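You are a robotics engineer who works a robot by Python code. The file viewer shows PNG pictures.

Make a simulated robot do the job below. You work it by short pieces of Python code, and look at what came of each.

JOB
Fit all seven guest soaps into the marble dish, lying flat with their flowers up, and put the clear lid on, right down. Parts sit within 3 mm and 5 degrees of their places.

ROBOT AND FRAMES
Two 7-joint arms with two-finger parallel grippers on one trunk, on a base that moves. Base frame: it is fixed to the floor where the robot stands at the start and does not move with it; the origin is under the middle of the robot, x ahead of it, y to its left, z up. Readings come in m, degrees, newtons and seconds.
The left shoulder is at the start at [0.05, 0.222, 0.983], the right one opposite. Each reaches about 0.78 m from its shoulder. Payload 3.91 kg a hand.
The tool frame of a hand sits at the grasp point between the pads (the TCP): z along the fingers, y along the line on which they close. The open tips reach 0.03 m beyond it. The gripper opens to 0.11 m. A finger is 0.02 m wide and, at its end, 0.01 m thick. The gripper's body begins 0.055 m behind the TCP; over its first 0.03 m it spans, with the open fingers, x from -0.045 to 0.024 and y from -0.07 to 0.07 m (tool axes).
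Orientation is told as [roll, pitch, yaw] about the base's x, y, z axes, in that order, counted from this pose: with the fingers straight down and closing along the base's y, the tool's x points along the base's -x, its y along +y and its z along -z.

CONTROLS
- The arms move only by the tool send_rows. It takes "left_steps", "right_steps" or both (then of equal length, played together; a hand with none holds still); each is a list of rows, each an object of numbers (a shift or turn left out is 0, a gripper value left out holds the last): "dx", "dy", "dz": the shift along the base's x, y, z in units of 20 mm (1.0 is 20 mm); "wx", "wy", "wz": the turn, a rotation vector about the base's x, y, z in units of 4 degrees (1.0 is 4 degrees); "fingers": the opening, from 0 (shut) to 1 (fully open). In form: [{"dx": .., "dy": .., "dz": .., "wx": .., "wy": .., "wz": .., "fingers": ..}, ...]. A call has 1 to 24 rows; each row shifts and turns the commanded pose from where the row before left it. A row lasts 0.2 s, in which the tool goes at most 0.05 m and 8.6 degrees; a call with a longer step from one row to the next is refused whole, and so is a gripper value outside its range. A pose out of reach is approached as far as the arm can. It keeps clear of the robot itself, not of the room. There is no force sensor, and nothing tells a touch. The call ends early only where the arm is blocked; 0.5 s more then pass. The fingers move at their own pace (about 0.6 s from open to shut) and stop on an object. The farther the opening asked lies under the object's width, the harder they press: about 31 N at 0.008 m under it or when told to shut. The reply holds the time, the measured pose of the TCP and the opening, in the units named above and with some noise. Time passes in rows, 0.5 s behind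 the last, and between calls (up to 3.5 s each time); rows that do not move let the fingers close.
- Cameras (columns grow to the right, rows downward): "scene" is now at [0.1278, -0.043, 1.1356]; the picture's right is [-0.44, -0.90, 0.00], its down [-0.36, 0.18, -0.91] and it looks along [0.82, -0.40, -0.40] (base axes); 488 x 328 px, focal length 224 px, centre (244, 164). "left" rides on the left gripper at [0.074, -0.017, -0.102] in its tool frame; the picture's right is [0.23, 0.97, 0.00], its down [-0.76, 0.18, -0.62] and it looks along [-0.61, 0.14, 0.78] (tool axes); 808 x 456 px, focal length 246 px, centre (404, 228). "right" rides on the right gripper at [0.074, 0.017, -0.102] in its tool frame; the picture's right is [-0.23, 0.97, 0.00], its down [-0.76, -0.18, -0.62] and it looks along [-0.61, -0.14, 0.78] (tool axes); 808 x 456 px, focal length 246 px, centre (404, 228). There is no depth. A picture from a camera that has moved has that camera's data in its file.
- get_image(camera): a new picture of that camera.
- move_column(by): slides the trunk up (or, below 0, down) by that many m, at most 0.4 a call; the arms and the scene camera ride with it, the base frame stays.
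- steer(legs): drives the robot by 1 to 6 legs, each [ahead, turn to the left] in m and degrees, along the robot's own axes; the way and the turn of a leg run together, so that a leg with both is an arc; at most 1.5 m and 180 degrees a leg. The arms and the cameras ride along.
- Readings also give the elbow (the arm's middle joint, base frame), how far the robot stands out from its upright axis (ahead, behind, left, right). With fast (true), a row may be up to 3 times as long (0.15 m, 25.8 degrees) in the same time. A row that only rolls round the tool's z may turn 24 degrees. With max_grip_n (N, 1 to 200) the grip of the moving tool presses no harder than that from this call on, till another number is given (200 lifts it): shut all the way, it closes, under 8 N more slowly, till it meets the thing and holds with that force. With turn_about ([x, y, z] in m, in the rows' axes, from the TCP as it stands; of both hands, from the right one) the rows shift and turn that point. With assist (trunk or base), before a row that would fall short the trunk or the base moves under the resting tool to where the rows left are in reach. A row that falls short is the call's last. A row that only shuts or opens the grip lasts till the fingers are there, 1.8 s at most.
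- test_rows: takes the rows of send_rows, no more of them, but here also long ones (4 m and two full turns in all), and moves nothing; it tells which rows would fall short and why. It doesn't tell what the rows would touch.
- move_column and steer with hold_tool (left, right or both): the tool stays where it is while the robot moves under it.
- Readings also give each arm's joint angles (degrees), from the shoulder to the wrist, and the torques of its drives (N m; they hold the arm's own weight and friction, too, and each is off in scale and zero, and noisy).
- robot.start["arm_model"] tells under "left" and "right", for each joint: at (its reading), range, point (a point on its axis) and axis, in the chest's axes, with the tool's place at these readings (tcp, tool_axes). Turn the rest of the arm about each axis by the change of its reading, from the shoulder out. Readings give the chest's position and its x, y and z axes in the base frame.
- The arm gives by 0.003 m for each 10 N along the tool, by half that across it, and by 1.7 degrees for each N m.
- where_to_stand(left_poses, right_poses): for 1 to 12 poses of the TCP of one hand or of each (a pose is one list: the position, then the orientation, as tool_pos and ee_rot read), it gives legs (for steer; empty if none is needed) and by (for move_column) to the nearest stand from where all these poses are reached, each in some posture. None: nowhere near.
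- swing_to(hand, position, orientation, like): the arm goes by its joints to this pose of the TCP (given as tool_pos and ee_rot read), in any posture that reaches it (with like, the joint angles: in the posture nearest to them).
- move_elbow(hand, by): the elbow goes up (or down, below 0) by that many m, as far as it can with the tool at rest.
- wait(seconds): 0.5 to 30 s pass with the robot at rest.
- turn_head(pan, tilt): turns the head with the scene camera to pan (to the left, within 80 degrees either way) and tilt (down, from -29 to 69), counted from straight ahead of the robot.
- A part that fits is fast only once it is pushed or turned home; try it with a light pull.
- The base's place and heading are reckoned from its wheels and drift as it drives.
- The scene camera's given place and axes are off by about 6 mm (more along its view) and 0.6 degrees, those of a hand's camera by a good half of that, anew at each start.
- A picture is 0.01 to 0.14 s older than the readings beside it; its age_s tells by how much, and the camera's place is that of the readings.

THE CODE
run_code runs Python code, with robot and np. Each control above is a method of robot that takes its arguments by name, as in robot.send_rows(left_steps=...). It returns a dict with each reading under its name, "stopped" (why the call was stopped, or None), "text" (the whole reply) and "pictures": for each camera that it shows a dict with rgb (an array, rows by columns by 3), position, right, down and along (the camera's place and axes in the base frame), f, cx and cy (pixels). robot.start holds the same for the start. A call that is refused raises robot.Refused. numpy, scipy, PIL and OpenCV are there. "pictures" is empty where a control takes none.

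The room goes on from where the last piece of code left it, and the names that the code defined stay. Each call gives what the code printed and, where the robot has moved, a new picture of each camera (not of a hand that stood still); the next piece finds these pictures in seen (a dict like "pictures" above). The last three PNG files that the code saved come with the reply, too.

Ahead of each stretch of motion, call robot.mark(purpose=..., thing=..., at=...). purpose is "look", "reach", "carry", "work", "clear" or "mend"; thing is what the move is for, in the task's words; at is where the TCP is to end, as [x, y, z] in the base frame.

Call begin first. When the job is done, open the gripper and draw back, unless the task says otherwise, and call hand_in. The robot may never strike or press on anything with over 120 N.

Request:
begin()

```text
The code runs in /workdir/runs/start0.
time_s: 0.0
left_tool_pos: [0.337, -0.0567, 1.1634]
left_ee_rot: [0.0, 0.1, 0.0]
left_gripper_width: 0.1101
left_joint angles: [142.8, -5.7, -91.1, 51.2, -41.8, 115.2, -112.2]
left_joint torques: [9.0, 4.16, 3.39, -3.15, 0.08, 0.03, 0.09]
left_elbow: [0.227, 0.174, 1.2168]
right_tool_pos: [0.2574, -0.3096, 1.1372]
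right_ee_rot: [0.1, 0.0, 0.0]
right_gripper_width: 0.1097
right_joint angles: [8.2, 131.7, 34.2, 98.9, -35.9, 115.2, -147.5]
right_joint torques: [2.72, 7.88, 3.26, -5.5, 0.15, 0.01, -0.06]
right_elbow: [0.0366, -0.4357, 1.1885]
trunk travel left (down, up): [-0.225, 0.257]
robot x, y, heading: [0.0013, 0.0017, 0.0]
stands out: [0.382, 0.293, 0.293, 0.511]
chest position: [0.0003, -0.0008, 0.9837]
chest axes: [[1.0, 0.0, 0.0], [0.0, 1.0, 0.0], [0.0, 0.0, 1.0]]
head pan, tilt: [-26.1, 23.9]
at 0 s; pictures: scene, right, left
```

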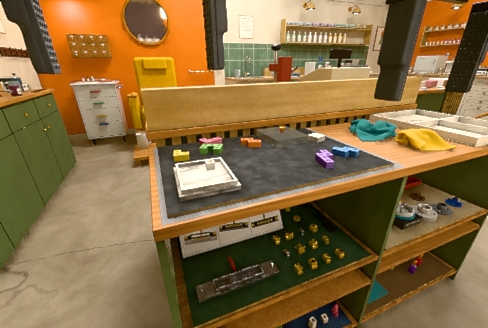

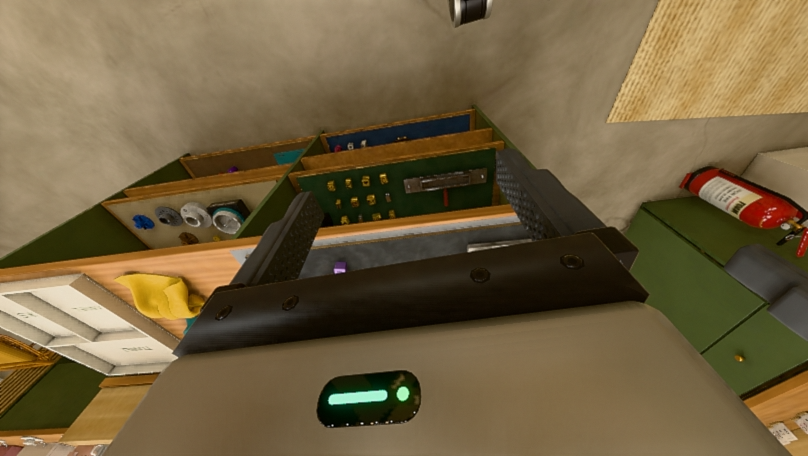

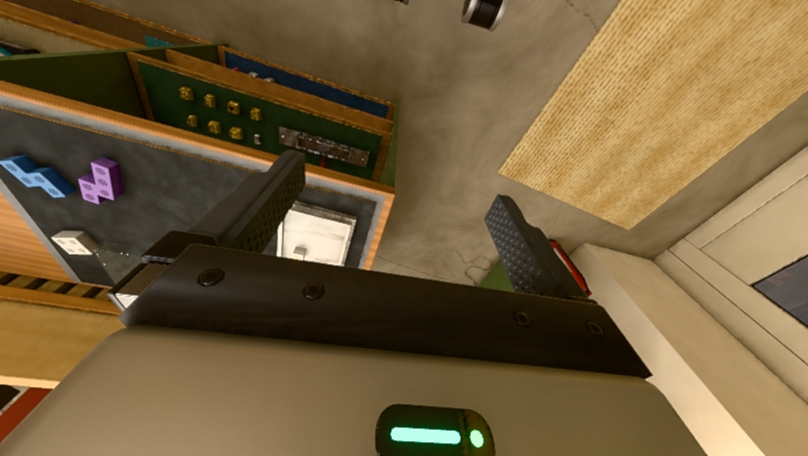

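```python
import numpy as np, cv2
from PIL import Image
print(robot.start.keys())
print({k:v for k,v in robot.start.items() if k not in('pictures','text')})
for c,p in robot.start['pictures'].items():
    print(c,{k:v for k,v in p.items() if k!='rgb'})
p=robot.start['pictures']['scene']
im=Image.fromarray(p['rgb']).crop((140,100,420,240)).resize((1400,700),Image.LANCZOS); im.save('a.png')
p=robot.start['pictures']['left']
im=Image.fromarray(p['rgb']).crop((0,120,400,320)).resize((1400,700),Image.LANCZOS); im.save('b.png')
```

```text
dict_keys(['stopped', 'text', 'time_s', 'left_tool_pos', 'left_ee_rot', 'left_gripper_width', 'left_joint angles', 'left_joint torques', 'left_elbow', 'right_tool_pos', 'right_ee_rot', 'right_gripper_width', 'right_joint angles', 'right_joint torques', 'right_elbow', 'trunk travel left (down, up)', 'robot x, y, heading', 'stands out', 'chest position', 'chest axes', 'head pan, tilt', 'pictures', 'arm_model'])
{'stopped': None, 'time_s': 0.0, 'left_tool_pos': [0.337, -0.0567, 1.1634], 'left_ee_rot': [0.0, 0.1, 0.0], 'left_gripper_width': 0.1101, 'left_joint angles': [142.8, -5.7, -91.1, 51.2, -41.8, 115.2, -112.2], 'left_joint torques': [9.0, 4.16, 3.39, -3.15, 0.08, 0.03, 0.09], 'left_elbow': [0.227, 0.174, 1.2168], 'right_tool_pos': [0.2574, -0.3096, 1.1372], 'right_ee_rot': [0.1, 0.0, 0.0], 'right_gripper_width': 0.1097, 'right_joint angles': [8.2, 131.7, 34.2, 98.9, -35.9, 115.2, -147.5], 'right_joint torques': [2.72, 7.88, 3.26, -5.5, 0.15, 0.01, -0.06], 'right_elbow': [0.0366, -0.4357, 1.1885], 'trunk travel left (down, up)': [-0.225, 0.257], 'robot x, y, heading': [0.0013, 0.0017, 0.0], 'stands out': [0.382, 0.293, 0.293, 0.511], 'chest position': [0.0003, -0.0008, 0.9837], 'chest axes': [[1.0, 0.0, 0.0], [0.0, 1.0, 0.0], [0.0, 0.0, 1.0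]], 'head pan, tilt': [-26.1, 23.9], 'arm_model': {'left': {'at': [142.81, -5.7, -91.11, 51.21, -41.79, 115.16, -112.17], 'range': [[-66.0, 170.0], [-23.0, 147.0], [-147.0, 147.0], [2.0, 144.0], [-164.0, 164.0], [-115.0, 115.0], [-172.0, 172.0]], 'point': [[0.05, 0.1578, 0.0], [0.05, 0.2222, 0.0], [0.1037, 0.2134, 0.0708], [0.2281, 0.1728, 0.2341], [0.2696, 0.1065, 0.2868], [0.3366, -0.0575, 0.3702], [0.3366, -0.0575, 0.3152]], 'axis': [[0.0, -1.0, 0.0], [-0.7966, 0.0, 0.6045], [-0.6015, 0.0992, -0.7927], [0.7976, 0.0193, -0.6029], [-0.3422, 0.8376, -0.4259], [0.9257, 0.3782, 0.0001], [-0.0004, 0.0007, 1.0]], 'slides': [False, False, False, False, False, False, False], 'tcp': [0.3367, -0.0576, 0.1802], 'tool_axes': [[-1.0, -0.0009, -0.0004], [-0.0009, 1.0, -0.0007], [0.0004, -0.0007, -1.0]]}, 'right': {'at': [8.24, 131.67, 34.21, 98.94, -35.92, 115.16, -147.51], 'range': [[-66.0, 170.0], [-23.0, 147.0], [-147.0, 147.0], [2.0, 144.0], [-164.0, 164.0], [-115.0, 115.0], [-172.0, 172.0]], 'point': [[0.05, -0.1578, 0.0], [0.05, -0.2222, 0.0], [0.0415, -0.2889, 0.0587], [0.0368, -0.4371, 0.2065], [0.1077, -0.4059, 0.2604], [0.2573, -0.3109, 0.3437], [0.2573, -0.3109, 0.2887]], 'axis': [[0.0, -1.0, 0.0], [-0.9897, 0.0, -0.1432], [-0.0952, -0.747, 0.658], [-0.6449, 0.5498, 0.5309], [0.7639, 0.4852, 0.4254], [-0.5361, 0.8441, -0.0001], [0.0002, 0.0001, -1.0]], 'slides': [False, False, False, False, False, False, False], 'tcp': [0.2574, -0.3109, 0.1537], 'tool_axes': [[-1.0, 0.0012, -0.0002], [0.0012, 1.0, 0.0001], [0.0002, 0.0001, -1.0]]}}}
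scene {'position': array([ 0.1278, -0.043 ,  1.1356]), 'right': array([-0.4399, -0.898 ,  0.    ]), 'down': array([-0.3632,  0.1779, -0.9146]), 'along': array([ 0.8213, -0.4024, -0.4044]), 'f': 224.3, 'cx': 244.0, 'cy': 164.0, 'age_s': 0.026}
right {'position': array([ 0.183 , -0.2933,  1.2379]), 'right': array([ 0.2302,  0.9732, -0.0011]), 'down': array([ 0.7606, -0.1791,  0.6241]), 'along': array([ 0.6071, -0.1444, -0.7813]), 'f': 246.5, 'cx': 404.0, 'cy': 228.0, 'age_s': 0.022}
left {'position': array([ 0.2634, -0.0744,  1.2643]), 'right': array([-0.2283,  0.9736, -0.0014]), 'down': array([0.7612, 0.1795, 0.6232]), 'along': array([ 0.6069,  0.1412, -0.7821]), 'f': 246.5, 'cx': 404.0, 'cy': 228.0, 'age_s': 0.025}
at 0 s; pictures: a.png, b.png
```

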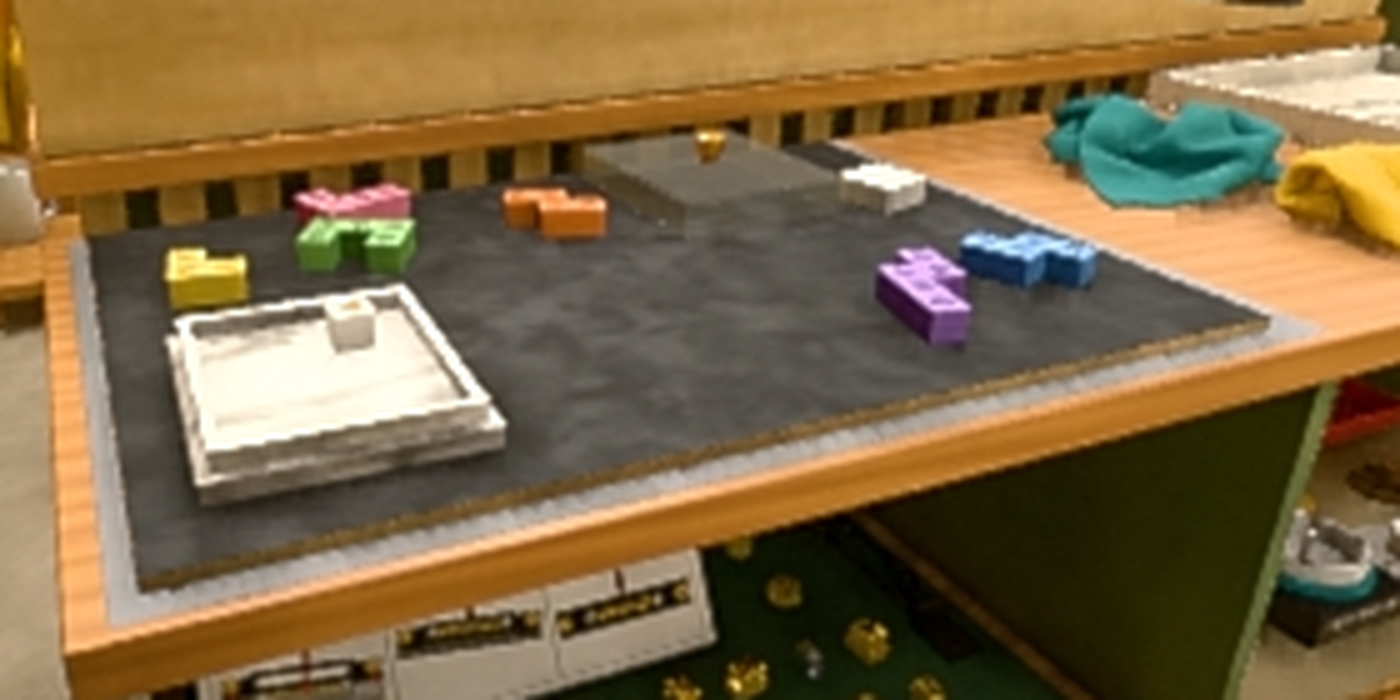

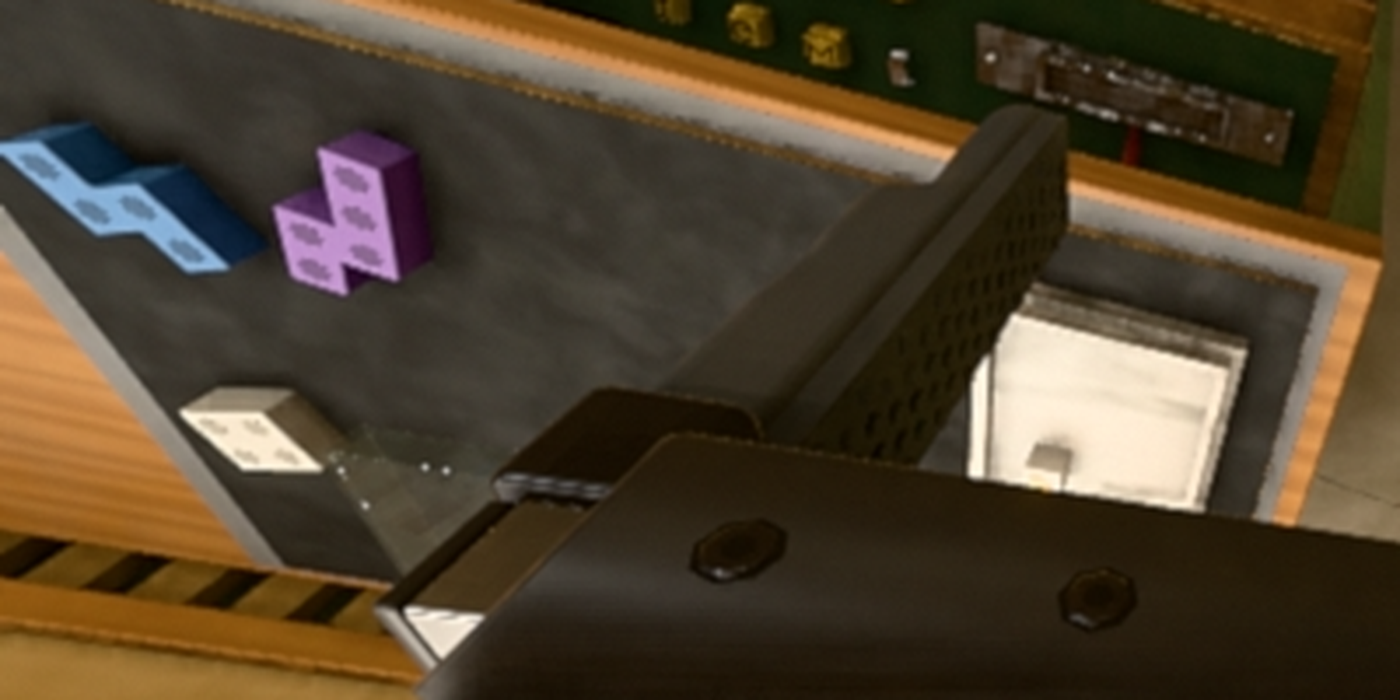

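```python
from scipy.spatial.transform import Rotation as Rot
def ray(p,u,v):
    d=p['along']+p['right']*(u-p['cx'])/p['f']+p['down']*(v-p['cy'])/p['f']
    return np.array(p['position']),d/np.linalg.norm(d)
def onz(p,u,v,z):
    o,d=ray(p,u,v); return o+d*(z-o[2])/d[2]
def proj(p,X):
    X=np.atleast_2d(X)-p['position']; z=X@p['along']
    return np.stack([p['cx']+p['f']*(X@p['right'])/z,p['cy']+p['f']*(X@p['down'])/z],-1)
def tri(obs):
    A=np.zeros((3,3));b=np.zeros(3)
    rs=[ray(*o) for o in obs]
    for o,d in rs:
        M=np.eye(3)-np.outer(d,d);A+=M;b+=M@o
    X=np.linalg.solve(A,b)
    return X,[np.linalg.norm(np.cross(X-o,d)) for o,d in rs]
def ortho(p,z,x0,x1,y0,y1,s=0.0005):
    # image up = +x, image left = +y
    xs=np.arange(x1,x0,-s); ys=np.arange(y1,y0,-s)
    X,Y=np.meshgrid(xs,ys,indexing='ij')
    uv=proj(p,np.stack([X.ravel(),Y.ravel(),np.full(X.size,z)],-1)).reshape(X.shape+(2,)).astype(np.float32)
    return cv2.remap(p['rgb'],uv[...,0]-0.5,uv[...,1]-0.5,cv2.INTER_CUBIC)
S0=robot.start['pictures']
sc=lambda u,v:(S0['scene'],140+u/5,100+v/5)
lc=lambda u,v:(S0['left'],u/3.5,120+v/3.5)
print('white',tri([sc(882,175),lc(250,440)]))
print('purple near top',tri([sc(948,305),lc(350,160)]))
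print('mat corner',tri([sc(138,580),lc(1315,287)]))
print('counter corner',tri([sc(65,655),lc(1380,265)]))
print('dish corner',tri([sc(198,487),lc(1248,345)]))
print('post',tri([sc(350,305),lc(1045,482)]))
```

```text
white (array([ 0.76243623, -0.66951067,  0.88579231]), [np.float64(0.0011817284742352628), np.float64(0.00118172847423534)])
purple near top (array([ 0.54249805, -0.51548978,  0.88866148]), [np.float64(0.0011868153726252305), np.float64(0.0011868153726253701)])
mat corner (array([ 0.5296884 , -0.06868837,  0.85616271]), [np.float64(0.0006409668904726777), np.float64(0.0006409668904727229)])
counter corner (array([ 0.51701581, -0.03592152,  0.83980977]), [np.float64(0.0005086276079083829), np.float64(0.0005086276079083768)])
dish corner (array([ 0.56816361, -0.1007846 ,  0.86924327]), [np.float64(0.00040770105450045694), np.float64(0.0004077010545004569)])
post (array([ 0.6831543 , -0.2090891 ,  0.89174847]), [np.float64(0.0009764032210892797), np.float64(0.000976403221089303)])
at 0 s; pictures: none, as the robot has not moved
```

```python
def grid(img,x0,x1,y0,y1,s,step=0.05):
    img=img.copy()
    for x in np.arange(np.ceil(x0/step)*step,x1,step):
        r=int((x1-x)/s); cv2.line(img,(0,r),(img.shape[1],r),(0,255,255),1); cv2.putText(img,'%.2f'%x,(2,r-2),0,0.45,(255,255,0),1)
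    for y in np.arange(np.ceil(y0/step)*step,y1,step):
        c=int((y1-y)/s); cv2.line(img,(c,0),(c,img.shape[0]),(0,255,255),1); cv2.putText(img,'%.2f'%y,(c+2,12),0,0.45,(255,255,0),1)
    return img
B=(0.45,1.05,-0.8,0.0)
Image.fromarray(grid(ortho(S0['scene'],0.885,*B,s=0.0006),*B,0.0006)).save('a.png')
Image.fromarray(grid(ortho(S0['left'],0.885,*B,s=0.0006),*B,0.0006)).save('b.png')
```

```text
at 0 s; pictures: a.png, b.png
```

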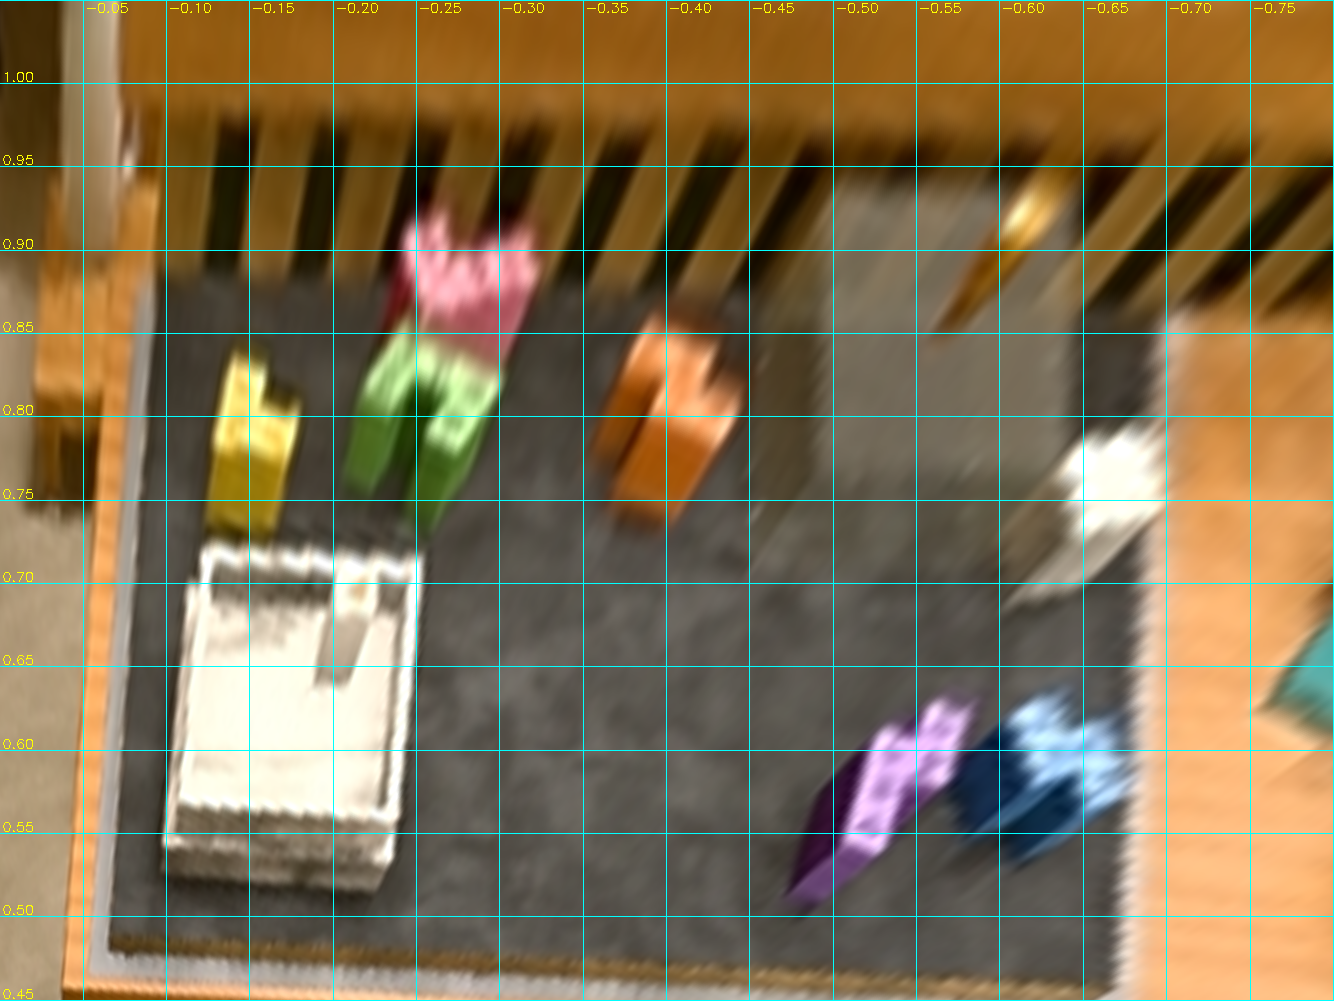

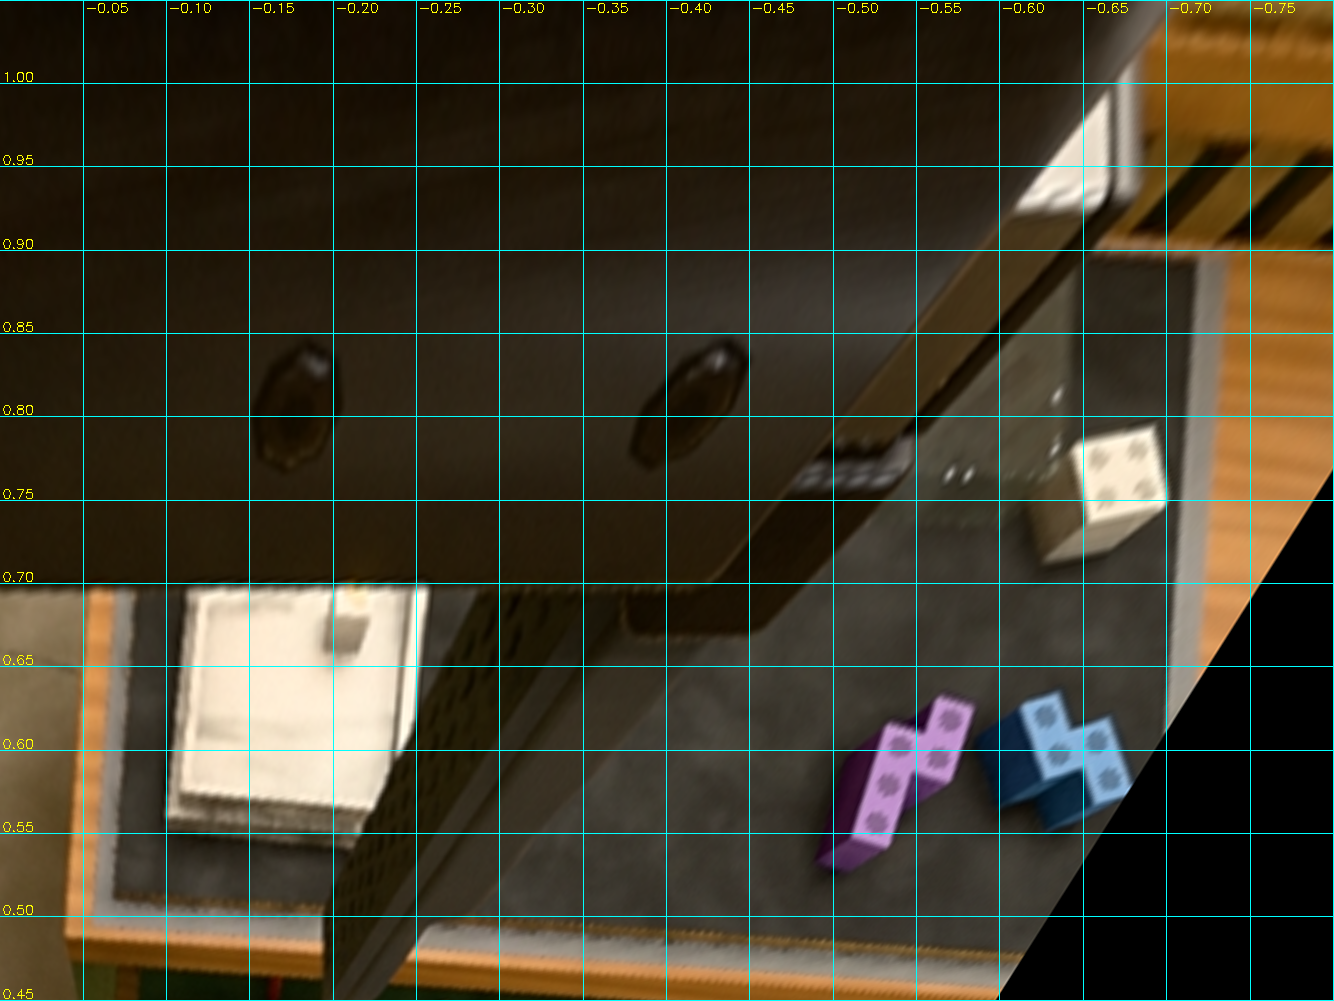

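```python
print('wheel',tri([(S0['left'],483,12),(S0['right'],470,8)]))
Image.fromarray(S0['left']['rgb']).crop((300,0,620,110)).resize((1280,440),Image.LANCZOS).save('a.png')
Image.fromarray(S0['scene']['rgb']).resize((1464,984),Image.LANCZOS).save('b.png')
Image.fromarray(S0['right']['rgb']).resize((1616,912),Image.LANCZOS).save('c.png')
pts=[(0.64,-0.18),(0.80,-0.15),(0.89,-0.28),(0.83,-0.41),(0.84,-0.56),(0.76,-0.67),(0.58,-0.54),(0.6,-0.64)]
poses=[[x,y,0.90,0,0,0] for x,y in pts]
for k in ('left_poses','right_poses'):
    try:
        r=robot.where_to_stand(**{k:poses}); print(k,r['text'] if isinstance(r,dict) else r)
    except Exception as e: print(e)
print(robot.start['text'])
```

```text
wheel (array([ 0.19933655, -0.08726228,  0.80037124]), [np.float64(0.11514975450242942), np.float64(0.11514975450242937)])
left_poses legs: [[0.0, -71.6], [0.4743, 0.0], [0.0, 11.6]]
by: 0.1
right_poses legs: [[0.0, -63.4], [0.3354, 0.0], [0.0, 123.4]]
by: 0.1
time_s: 0.0
left_tool_pos: [0.337, -0.0567, 1.1634]
left_ee_rot: [0.0, 0.1, 0.0]
left_gripper_width: 0.1101
left_joint angles: [142.8, -5.7, -91.1, 51.2, -41.8, 115.2, -112.2]
left_joint torques: [9.0, 4.16, 3.39, -3.15, 0.08, 0.03, 0.09]
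left_elbow: [0.227, 0.174, 1.2168]
right_tool_pos: [0.2574, -0.3096, 1.1372]
right_ee_rot: [0.1, 0.0, 0.0]
right_gripper_width: 0.1097
right_joint angles: [8.2, 131.7, 34.2, 98.9, -35.9, 115.2, -147.5]
right_joint torques: [2.72, 7.88, 3.26, -5.5, 0.15, 0.01, -0.06]
right_elbow: [0.0366, -0.4357, 1.1885]
trunk travel left (down, up): [-0.225, 0.257]
robot x, y, heading: [0.0013, 0.0017, 0.0]
stands out: [0.382, 0.293, 0.293, 0.511]
chest position: [0.0003, -0.0008, 0.9837]
chest axes: [[1.0, 0.0, 0.0], [0.0, 1.0, 0.0], [0.0, 0.0, 1.0]]
head pan, tilt: [-26.1, 23.9]
at 0 s; pictures: scene, a.png, b.png, c.png
```

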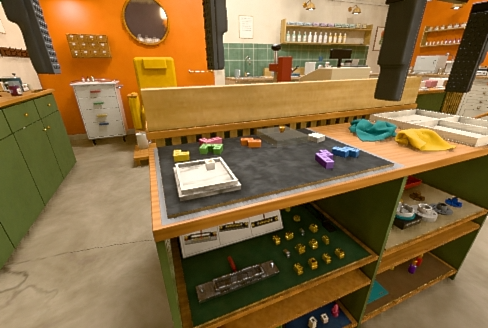

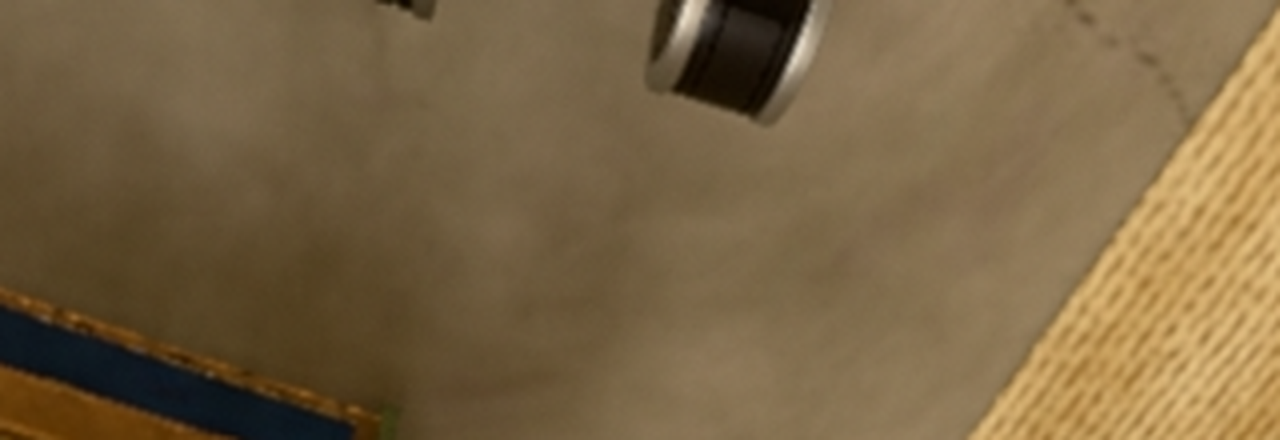

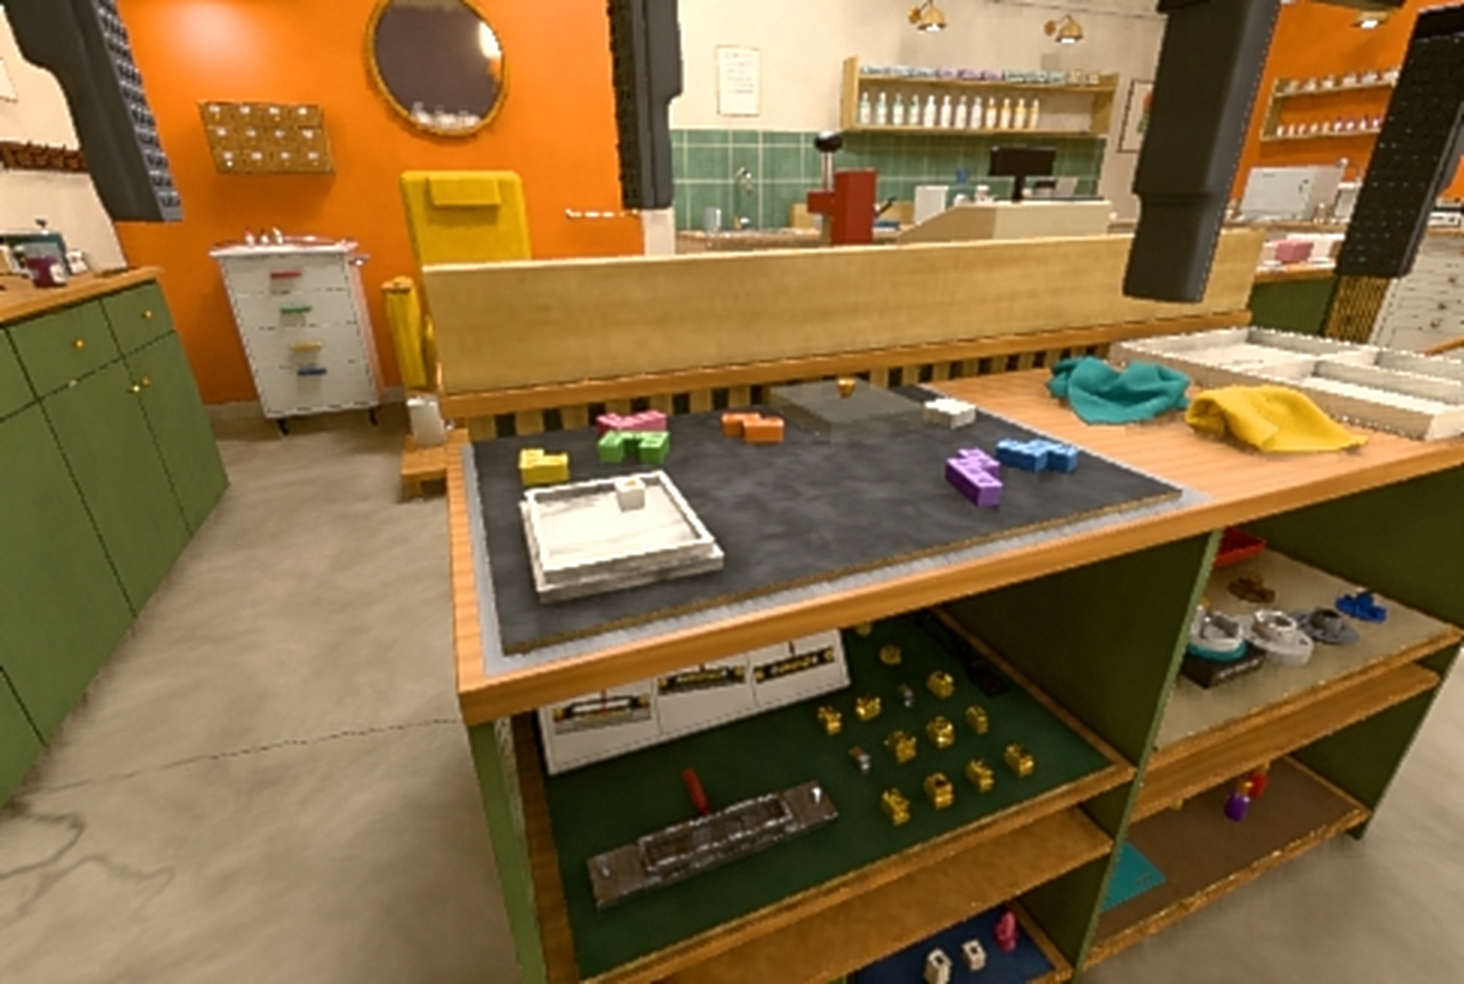

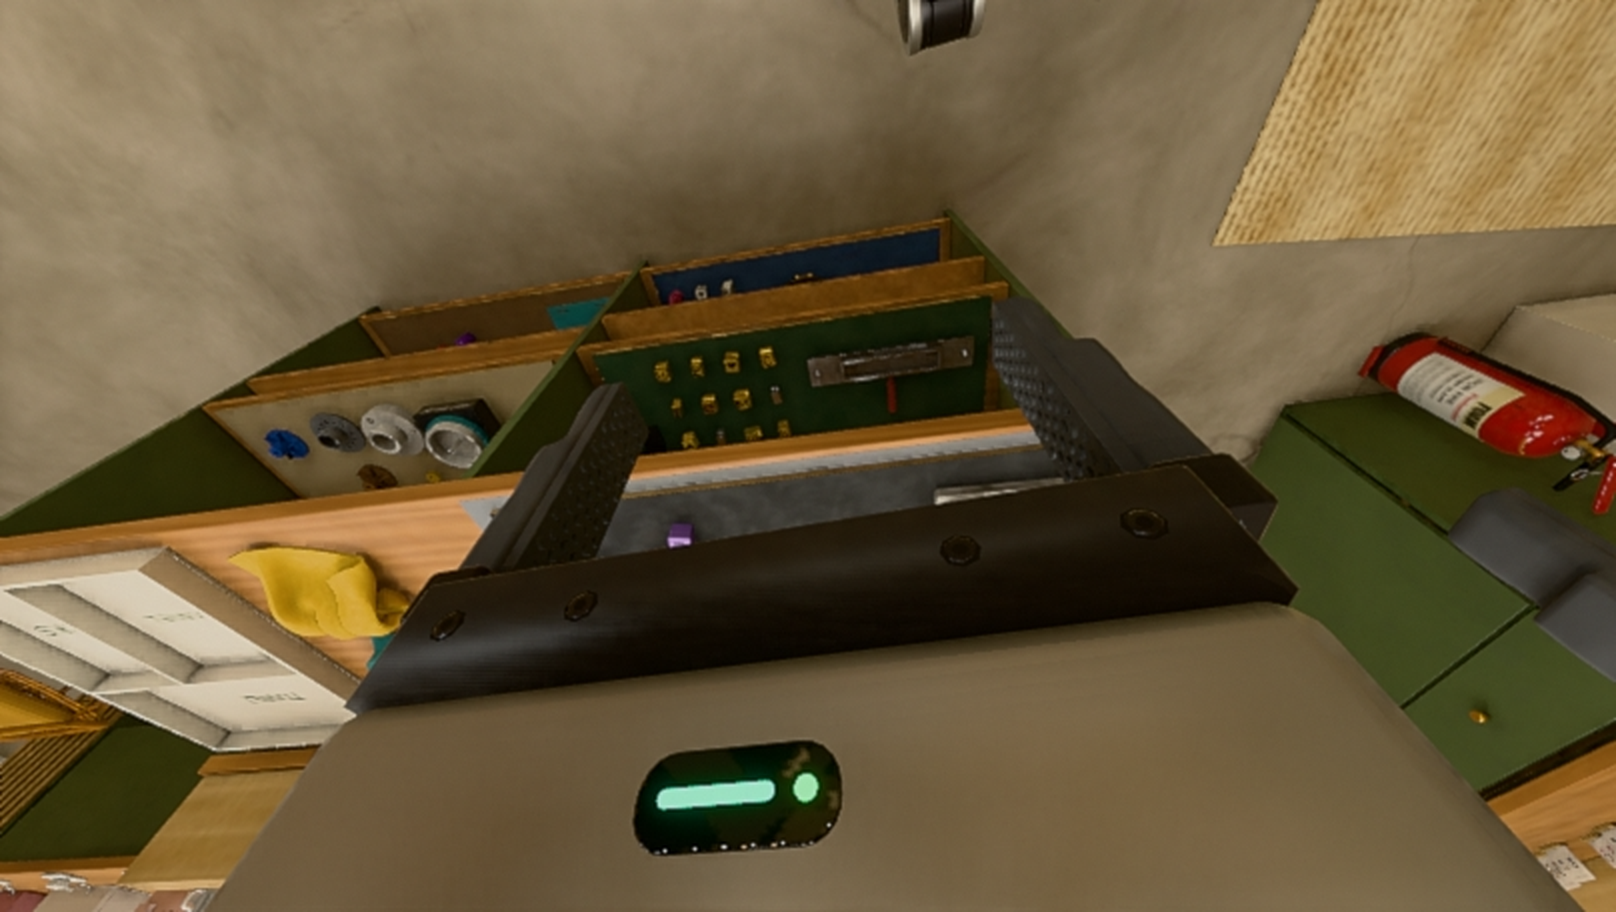

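```python
from scipy.optimize import least_squares
AM=robot.start['arm_model']
def rv(a,t): return Rot.from_rotvec(np.array(a)/np.linalg.norm(a)*t).as_matrix()
def fk(hand,q,full=False):
    m=AM[hand]; R=np.eye(3); t=np.zeros(3); pts=[]
    for i in range(7):
        p=np.array(m['point'][i]); pts.append(R@p+t)
        Ri=rv(m['axis'][i],np.radians(q[i]-m['at'][i]))
        t=R@(p-Ri@p)+t; R=R@Ri
    P=R@np.array(m['tcp'])+t; A=R@np.array(m['tool_axes']).T
    return (P,A,np.array(pts)) if full else (P,A)
R0=np.diag([-1.,1,-1])
def Rtool(rpy): return Rot.from_euler('xyz',rpy,degrees=True).as_matrix()@R0
def ik(hand,P,A,q0,wreg=0.0002):
    rg=np.array(AM[hand]['range'])
    q0=np.clip(q0,rg[:,0]+1,rg[:,1]-1)
    def f(q):
        p,a=fk(hand,q)
        return np.r_[(p-P)*10,Rot.from_matrix(a@A.T).as_rotvec(),wreg*np.radians(q-q0)]
    s=least_squares(f,q0,bounds=(rg[:,0],rg[:,1]),max_nfev=60)
    return s.x,np.linalg.norm(s.fun[:6])
def tochest(P,A,st):
    x,y,h,z=st; Rz=rv([0,0,1],np.radians(h))
    return Rz.T@(np.array(P)-[x,y,z]),Rz.T@A
for st in [(0.15,-0.30,60,1.083),(0.16,-0.28,50,1.083),(0.16,-0.26,45,1.083)]:
    print(st)
    for (x,y) in pts:
        out=[]
        for yaw in (-90,0,90,180):
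            P,A=tochest([x,y,0.90],Rtool([0,0,yaw]),st)
            best=None
            for q0 in ([30,60,0,60,0,80,0],[30,60,0,60,0,80,-120],[30,60,0,60,0,80,120]):
                q,e=ik('right',P,A,np.array(q0,float))
                if best is None or e<best[1]: best=(q,e)
                if e<1e-3: break
            out.append((yaw,round(best[1],3),best[0].round().astype(int).tolist()))
        print((x,y),out[1],[ (o[0],o[1],o[2][6]) for o in out])
```

```text
(0.15, -0.3, 60, 1.083)
(0.64, -0.18) (0, np.float64(0.0), [31, 76, -23, 119, -96, 104, -85]) [(-90, np.float64(0.0), 5), (0, np.float64(0.0), -85), (90, np.float64(0.0), 161), (180, np.float64(0.0), 95)]
(0.8, -0.15) (0, np.float64(0.0), [61, 66, -46, 77, -105, 103, -116]) [(-90, np.float64(0.0), -26), (0, np.float64(0.0), -116), (90, np.float64(0.0), 142), (180, np.float64(0.0), 64)]
(0.89, -0.28) (0, np.float64(0.0), [50, 74, -30, 59, -110, 102, -143]) [(-90, np.float64(0.0), -54), (0, np.float64(0.0), -143), (90, np.float64(0.0), 125), (180, np.float64(0.0), 37)]
(0.83, -0.41) (0, np.float64(0.0), [-36, 69, 60, 83, -110, 109, -146]) [(-90, np.float64(0.0), -60), (0, np.float64(0.0), -146), (90, np.float64(0.0), 105), (180, np.float64(0.0), 26)]
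(0.84, -0.56) (0, np.float64(0.0), [-62, 64, 85, 67, -109, 103, -170]) [(-90, np.float64(0.0), -83), (0, np.float64(0.0), -170), (90, np.float64(0.0), 96), (180, np.float64(0.0), 7)]
(0.76, -0.67) (0, np.float64(0.0), [-55, 49, 99, 73, -125, 114, 172]) [(-90, np.float64(0.0), -94), (0, np.float64(0.0), 172), (90, np.float64(0.0), 85), (180, np.float64(0.0), -4)]
(0.58, -0.54) (0, np.float64(0.0), [-66, 18, 96, 132, -99, 115, -153]) [(-90, np.float64(0.0), -63), (0, np.float64(0.0), -153), (90, np.float64(0.0), -14), (180, np.float64(0.0), -104)]
(0.6, -0.64) (0, np.float64(0.048), [-66, 18, 101, 113, -106, 115, -172]) [(-90, np.float64(0.0), -85), (0, np.float64(0.048), -172), (90, np.float64(0.0), 95), (180, np.float64(0.0), 5)]
(0.16, -0.28, 50, 1.083)
(0.64, -0.18) (0, np.float64(0.0), [51, 63, -41, 116, -100, 109, -86]) [(-90, np.float64(0.0), 4), (0, np.float64(0.0), -86), (90, np.float64(0.0), 167), (180, np.float64(0.0), 94)]
(0.8, -0.15) (0, np.float64(0.0), [72, 54, -59, 72, -105, 102, -117]) [(-90, np.float64(0.0), -27), (0, np.float64(0.0), -117), (90, np.float64(0.0), 152), (180, np.float64(0.0), 62)]
(0.89, -0.28) (0, np.float64(0.0), [73, 64, -58, 55, -106, 99, -142]) [(-90, np.float64(0.0), -53), (0, np.float64(0.0), -142), (90, np.float64(0.0), 115), (180, np.float64(0.0), 37)]
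(0.83, -0.41) (0, np.float64(0.0), [-14, 81, 26, 82, -101, 101, -142]) [(-90, np.float64(0.0), -53), (0, np.float64(0.0), -142), (90, np.float64(0.0), 122), (180, np.float64(0.0), 37)]
(0.84, -0.56) (0, np.float64(0.0), [-38, 73, 62, 68, -111, 105, -168]) [(-90, np.float64(0.0), -81), (0, np.float64(0.0), -168), (90, np.float64(0.0), 95), (180, np.float64(0.0), 7)]
(0.76, -0.67) (0, np.float64(0.041), [-43, 57, 86, 75, -126, 115, 172]) [(-90, np.float64(0.0), -92), (0, np.float64(0.041), 172), (90, np.float64(0.0), 87), (180, np.float64(0.0), 0)]
(0.58, -0.54) (0, np.float64(0.0), [-64, 30, 89, 134, -99, 115, -148]) [(-90, np.float64(0.065), -55), (0, np.float64(0.0), -148), (90, np.float64(0.066), 125), (180, np.float64(0.065), 35)]
(0.6, -0.64) (0, np.float64(0.0), [-66, 28, 95, 115, -103, 113, -171]) [(-90, np.float64(0.0), -81), (0, np.float64(0.0), -171), (90, np.float64(0.0), 99), (180, np.float64(0.0), 9)]
(0.16, -0.26, 45, 1.083)
(0.64, -0.18) (0, np.float64(0.0), [55, 58, -45, 114, -101, 110, -88]) [(-90, np.float64(0.0), 2), (0, np.float64(0.0), -88), (90, np.float64(0.0), 166), (180, np.float64(0.0), 92)]
(0.8, -0.15) (0, np.float64(0.0), [75, 49, -62, 70, -105, 101, -119]) [(-90, np.float64(0.0), -29), (0, np.float64(0.0), -119), (90, np.float64(0.0), 150), (180, np.float64(0.0), 60)]
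(0.89, -0.28) (0, np.float64(0.0), [78, 57, -64, 50, -105, 98, -145]) [(-90, np.float64(0.0), -55), (0, np.float64(0.0), -145), (90, np.float64(0.0), 123), (180, np.float64(0.0), 34)]
(0.83, -0.41) (0, np.float64(0.0), [33, 84, -25, 79, -97, 97, -144]) [(-90, np.float64(0.0), -54), (0, np.float64(0.0), -144), (90, np.float64(0.0), 125), (180, np.float64(0.0), 35)]
(0.84, -0.56) (0, np.float64(0.0), [-30, 80, 46, 64, -105, 100, -169]) [(-90, np.float64(0.0), -80), (0, np.float64(0.0), -169), (90, np.float64(0.0), 91), (180, np.float64(0.0), 9)]
(0.76, -0.67) (0, np.float64(0.011), [-34, 62, 77, 71, -128, 115, 172]) [(-90, np.float64(0.0), -94), (0, np.float64(0.011), 172), (90, np.float64(0.0), 85), (180, np.float64(0.0), -4)]
(0.58, -0.54) (0, np.float64(0.0), [-62, 36, 86, 131, -99, 115, -149]) [(-90, np.float64(0.0), -57), (0, np.float64(0.0), -149), (90, np.float64(0.0), 117), (180, np.float64(0.0), 27)]
(0.6, -0.64) (0, np.float64(0.0), [-66, 34, 92, 113, -103, 112, -171]) [(-90, np.float64(0.0), -81), (0, np.float64(0.0), -171), (90, np.float64(0.0), 98), (180, np.float64(0.0), 8)]
at 0 s; pictures: none, as the robot has not moved
```

```python
import time
def arm_fast(hand):
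    m=AM[hand]
    return m
def best_ik(hand,P,A,free7=True):
    # maximise margin to the limits of joints 1..6 (joint 7 left out)
    rg=np.array(AM[hand]['range']); mid=rg.mean(1); half=(rg[:,1]-rg[:,0])/2
    def f(q):
        p,a=fk(hand,q); mg=half[:6]-np.abs(q[:6]-mid[:6])
        return np.r_[(p-P)*100,(a[:,2]-A[:,2])*20,0.3*np.exp(-mg/12)]
    s=least_squares(f,np.array([20,65,0,80,-100,100,0.]),max_nfev=40)
    q=s.x; mg=half[:6]-np.abs(q[:6]-mid[:6])
    return q,np.linalg.norm(s.fun[:3])/100,mg.min()
t=time.time()
for st in [(0.17,-0.28,35,1.10),(0.17,-0.28,45,1.10),(0.17,-0.33,35,1.10),(0.17,-0.33,45,1.10),(0.17,-0.33,45,1.14),(0.17,-0.28,45,1.14),(0.17,-0.28,45,1.18),(0.17,-0.33,45,1.18)]:
    o=[]
    for (x,y) in pts:
        r=[]
        for z in (0.90,0.96):
            P,A=tochest([x,y,z],R0,st); q,e,mg=best_ik('right',P,A); r.append(int(mg) if e<0.002 else -99)
        o.append(tuple(r))
    print(st,o)
print(time.time()-t)
```

```text
(0.17, -0.28, 35, 1.1) [(35, 32), (33, 28), (30, 25), (31, 24), (28, 20), (39, 34), (6, 0), (5, 0)]
(0.17, -0.28, 45, 1.1) [(30, 29), (33, 28), (24, 25), (27, 35), (41, 35), (8, 1), (3, -2), (2, -2)]
(0.17, -0.33, 35, 1.1) [(36, 33), (31, 26), (10, 8), (32, 26), (29, 22), (40, 35), (6, 3), (6, 0)]
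(0.17, -0.33, 45, 1.1) [(35, 31), (33, 28), (30, 25), (29, 21), (39, 36), (9, 2), (3, 0), (3, -2)]
(0.17, -0.33, 45, 1.14) [(37, 33), (36, 31), (34, 29), (34, 26), (27, 40), (13, 6), (4, 2), (6, 1)]
(0.17, -0.28, 45, 1.14) [(31, 30), (34, 31), (33, 20), (34, 39), (45, 39), (13, 6), (6, 1), (6, 0)]
(0.17, -0.28, 45, 1.18) [(33, 30), (39, 31), (38, 31), (40, 30), (30, 43), (18, 11), (10, 4), (10, 4)]
(0.17, -0.33, 45, 1.18) [(35, 36), (38, 34), (38, 33), (37, 31), (35, 44), (18, 11), (6, 3), (10, 4)]
14.496245861053467
at 0 s; pictures: none, as the robot has not moved
```

```python
robot.mark(purpose="look",thing="guest soaps and the floor beside the counter",at=[0.257,-0.31,1.337])
r=robot.move_column(by=0.2); print(r['text'])
S1={c:robot.get_image(camera=c)['pictures'][c] for c in ('scene','left','right')}
r=robot.turn_head(pan=-80,tilt=30); print(r['text'])
Image.fromarray(S1['scene']['rgb']).crop((140,140,420,280)).resize((1400,700),Image.LANCZOS).save('a.png')
```

```text
time_s: 3.0
left_tool_pos: [0.3361, -0.0586, 1.364]
left_ee_rot: [0.0, 0.1, 0.1]
left_gripper_width: 0.1101
left_joint angles: [142.9, -5.8, -91.1, 50.8, -41.8, 115.4, -112.3]
left_joint torques: [9.61, 3.6, 3.45, -3.37, 0.09, 0.12, -0.01]
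left_elbow: [0.2296, 0.171, 1.4154]
right_tool_pos: [0.2584, -0.311, 1.3367]
right_ee_rot: [0.1, 0.0, 0.0]
right_gripper_width: 0.1097
right_joint angles: [8.1, 131.9, 34.4, 98.5, -35.8, 115.4, -147.6]
right_joint torques: [2.36, 8.43, 3.58, -5.74, 0.2, 0.08, -0.08]
right_elbow: [0.0387, -0.4346, 1.3881]
trunk travel left (down, up): [-0.425, 0.057]
robot x, y, heading: [0.0013, 0.0017, 0.0]
stands out: [0.382, 0.293, 0.293, 0.51]
chest position: [0.0011, -0.0005, 1.1808]
chest axes: [[1.0, 0.0, 0.0], [0.0, 1.0, 0.0], [0.0, 0.0, 1.0]]
head pan, tilt: [-26.1, 23.9]
time_s: 4.7
left_tool_pos: [0.3366, -0.0576, 1.3631]
left_ee_rot: [0.0, 0.1, 0.0]
left_gripper_width: 0.1101
left_joint angles: [142.9, -5.9, -91.1, 50.5, -41.8, 115.6, -112.4]
left_joint torques: [8.91, 4.15, 3.43, -3.18, 0.08, 0.03, 0.05]
left_elbow: [0.2296, 0.171, 1.4154]
right_tool_pos: [0.2584, -0.311, 1.337]
right_ee_rot: [0.1, 0.0, 0.0]
right_gripper_width: 0.1097
right_joint angles: [8.1, 131.9, 34.4, 98.4, -35.8, 115.4, -147.7]
right_joint torques: [2.45, 7.86, 3.35, -5.53, 0.18, 0.03, -0.04]
right_elbow: [0.0387, -0.4346, 1.3881]
trunk travel left (down, up): [-0.425, 0.057]
robot x, y, heading: [0.0013, 0.0017, 0.0]
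stands out: [0.382, 0.293, 0.293, 0.51]
chest position: [0.0011, -0.0005, 1.1809]
chest axes: [[1.0, 0.0, 0.0], [0.0, 1.0, 0.0], [0.0, 0.0, 1.0]]
head pan, tilt: [-79.9, 29.9]
at 5 s; pictures: scene, right, left, a.png
```

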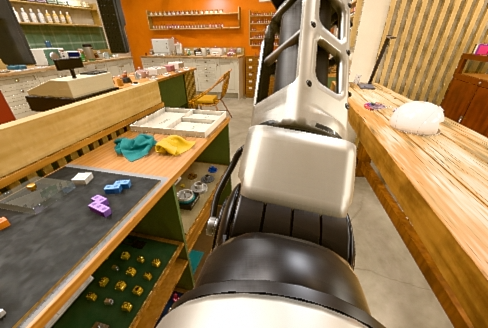

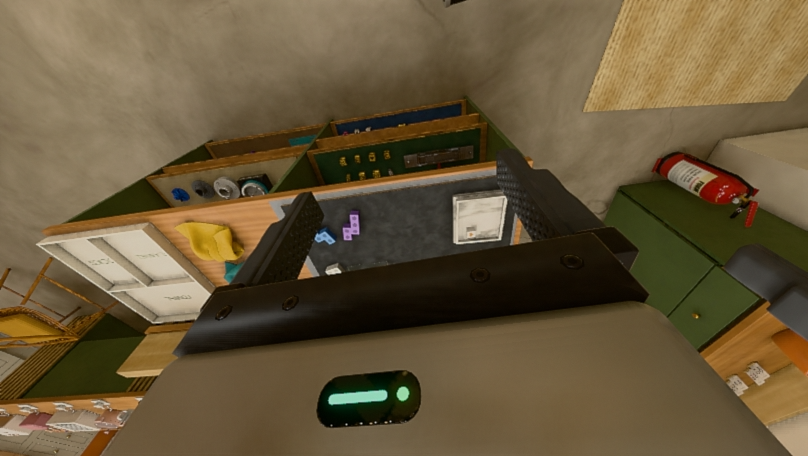

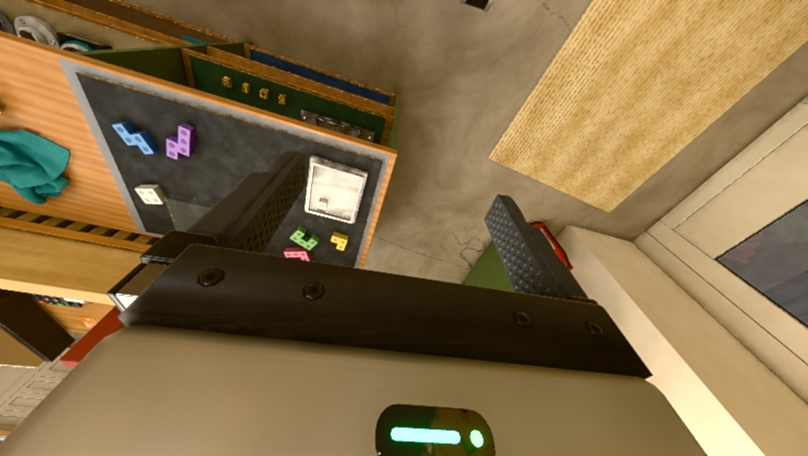

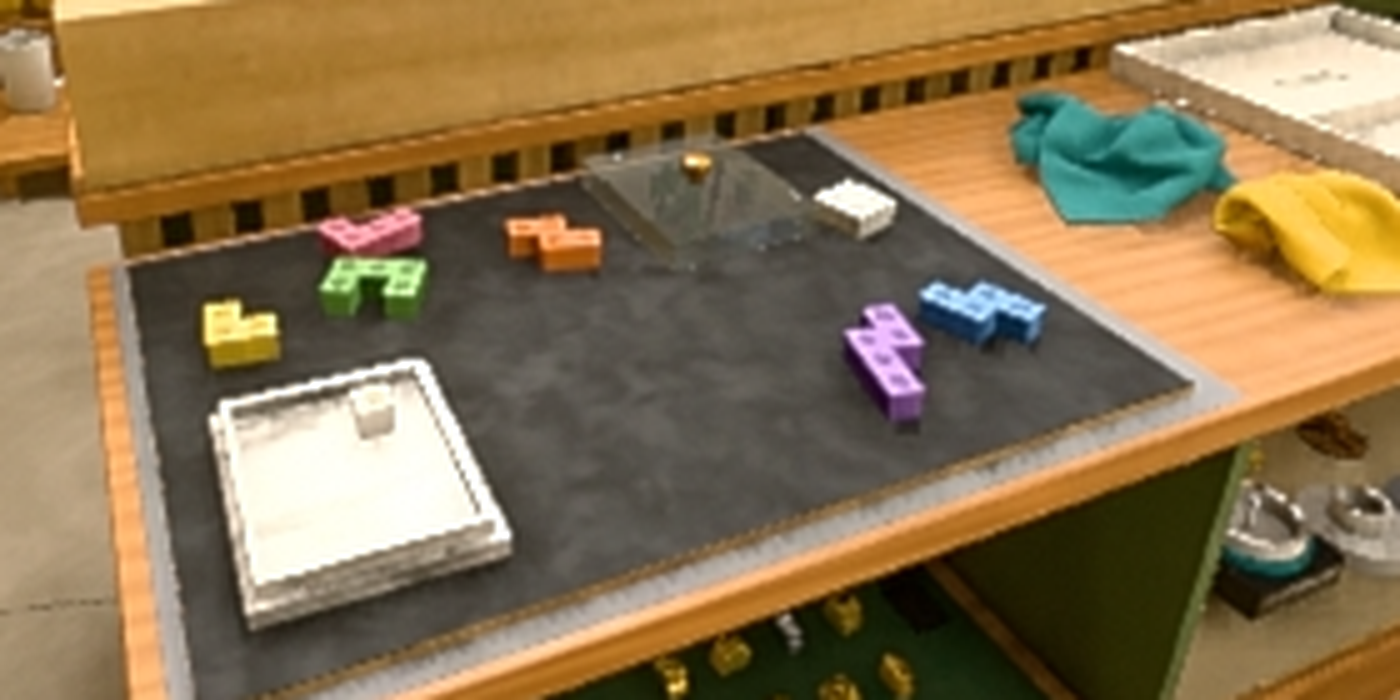

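```python
S1b=dict(seen)
for z in (0.75,0.85,0.95): print(z,onz(seen['scene'],488,290,z).round(3),onz(seen['scene'],352,95,z).round(3))
print('floor',onz(seen['scene'],440,290,0).round(3),onz(seen['scene'],370,180,0).round(3))
B=(0.45,1.05,-0.8,0.0)
Image.fromarray(grid(ortho(S1['scene'],0.885,*B,s=0.0006),*B,0.0006)).save('a.png')
Image.fromarray(grid(ortho(S1['left'],0.885,*B,s=0.0006),*B,0.0006)).save('b.png')
Image.fromarray(grid(ortho(S1['right'],0.885,*B,s=0.0006),*B,0.0006)).save('c.png')
```

```text
0.75 [-0.506 -0.54   0.75 ] [-0.673 -2.778  0.75 ]
0.85 [-0.408 -0.462  0.85 ] [-0.546 -2.31   0.85 ]
0.95 [-0.31  -0.384  0.95 ] [-0.418 -1.842  0.95 ]
floor [-0.961 -1.074  0.   ] [-0.906 -2.256  0.   ]
at 5 s; pictures: a.png, b.png, c.png
```

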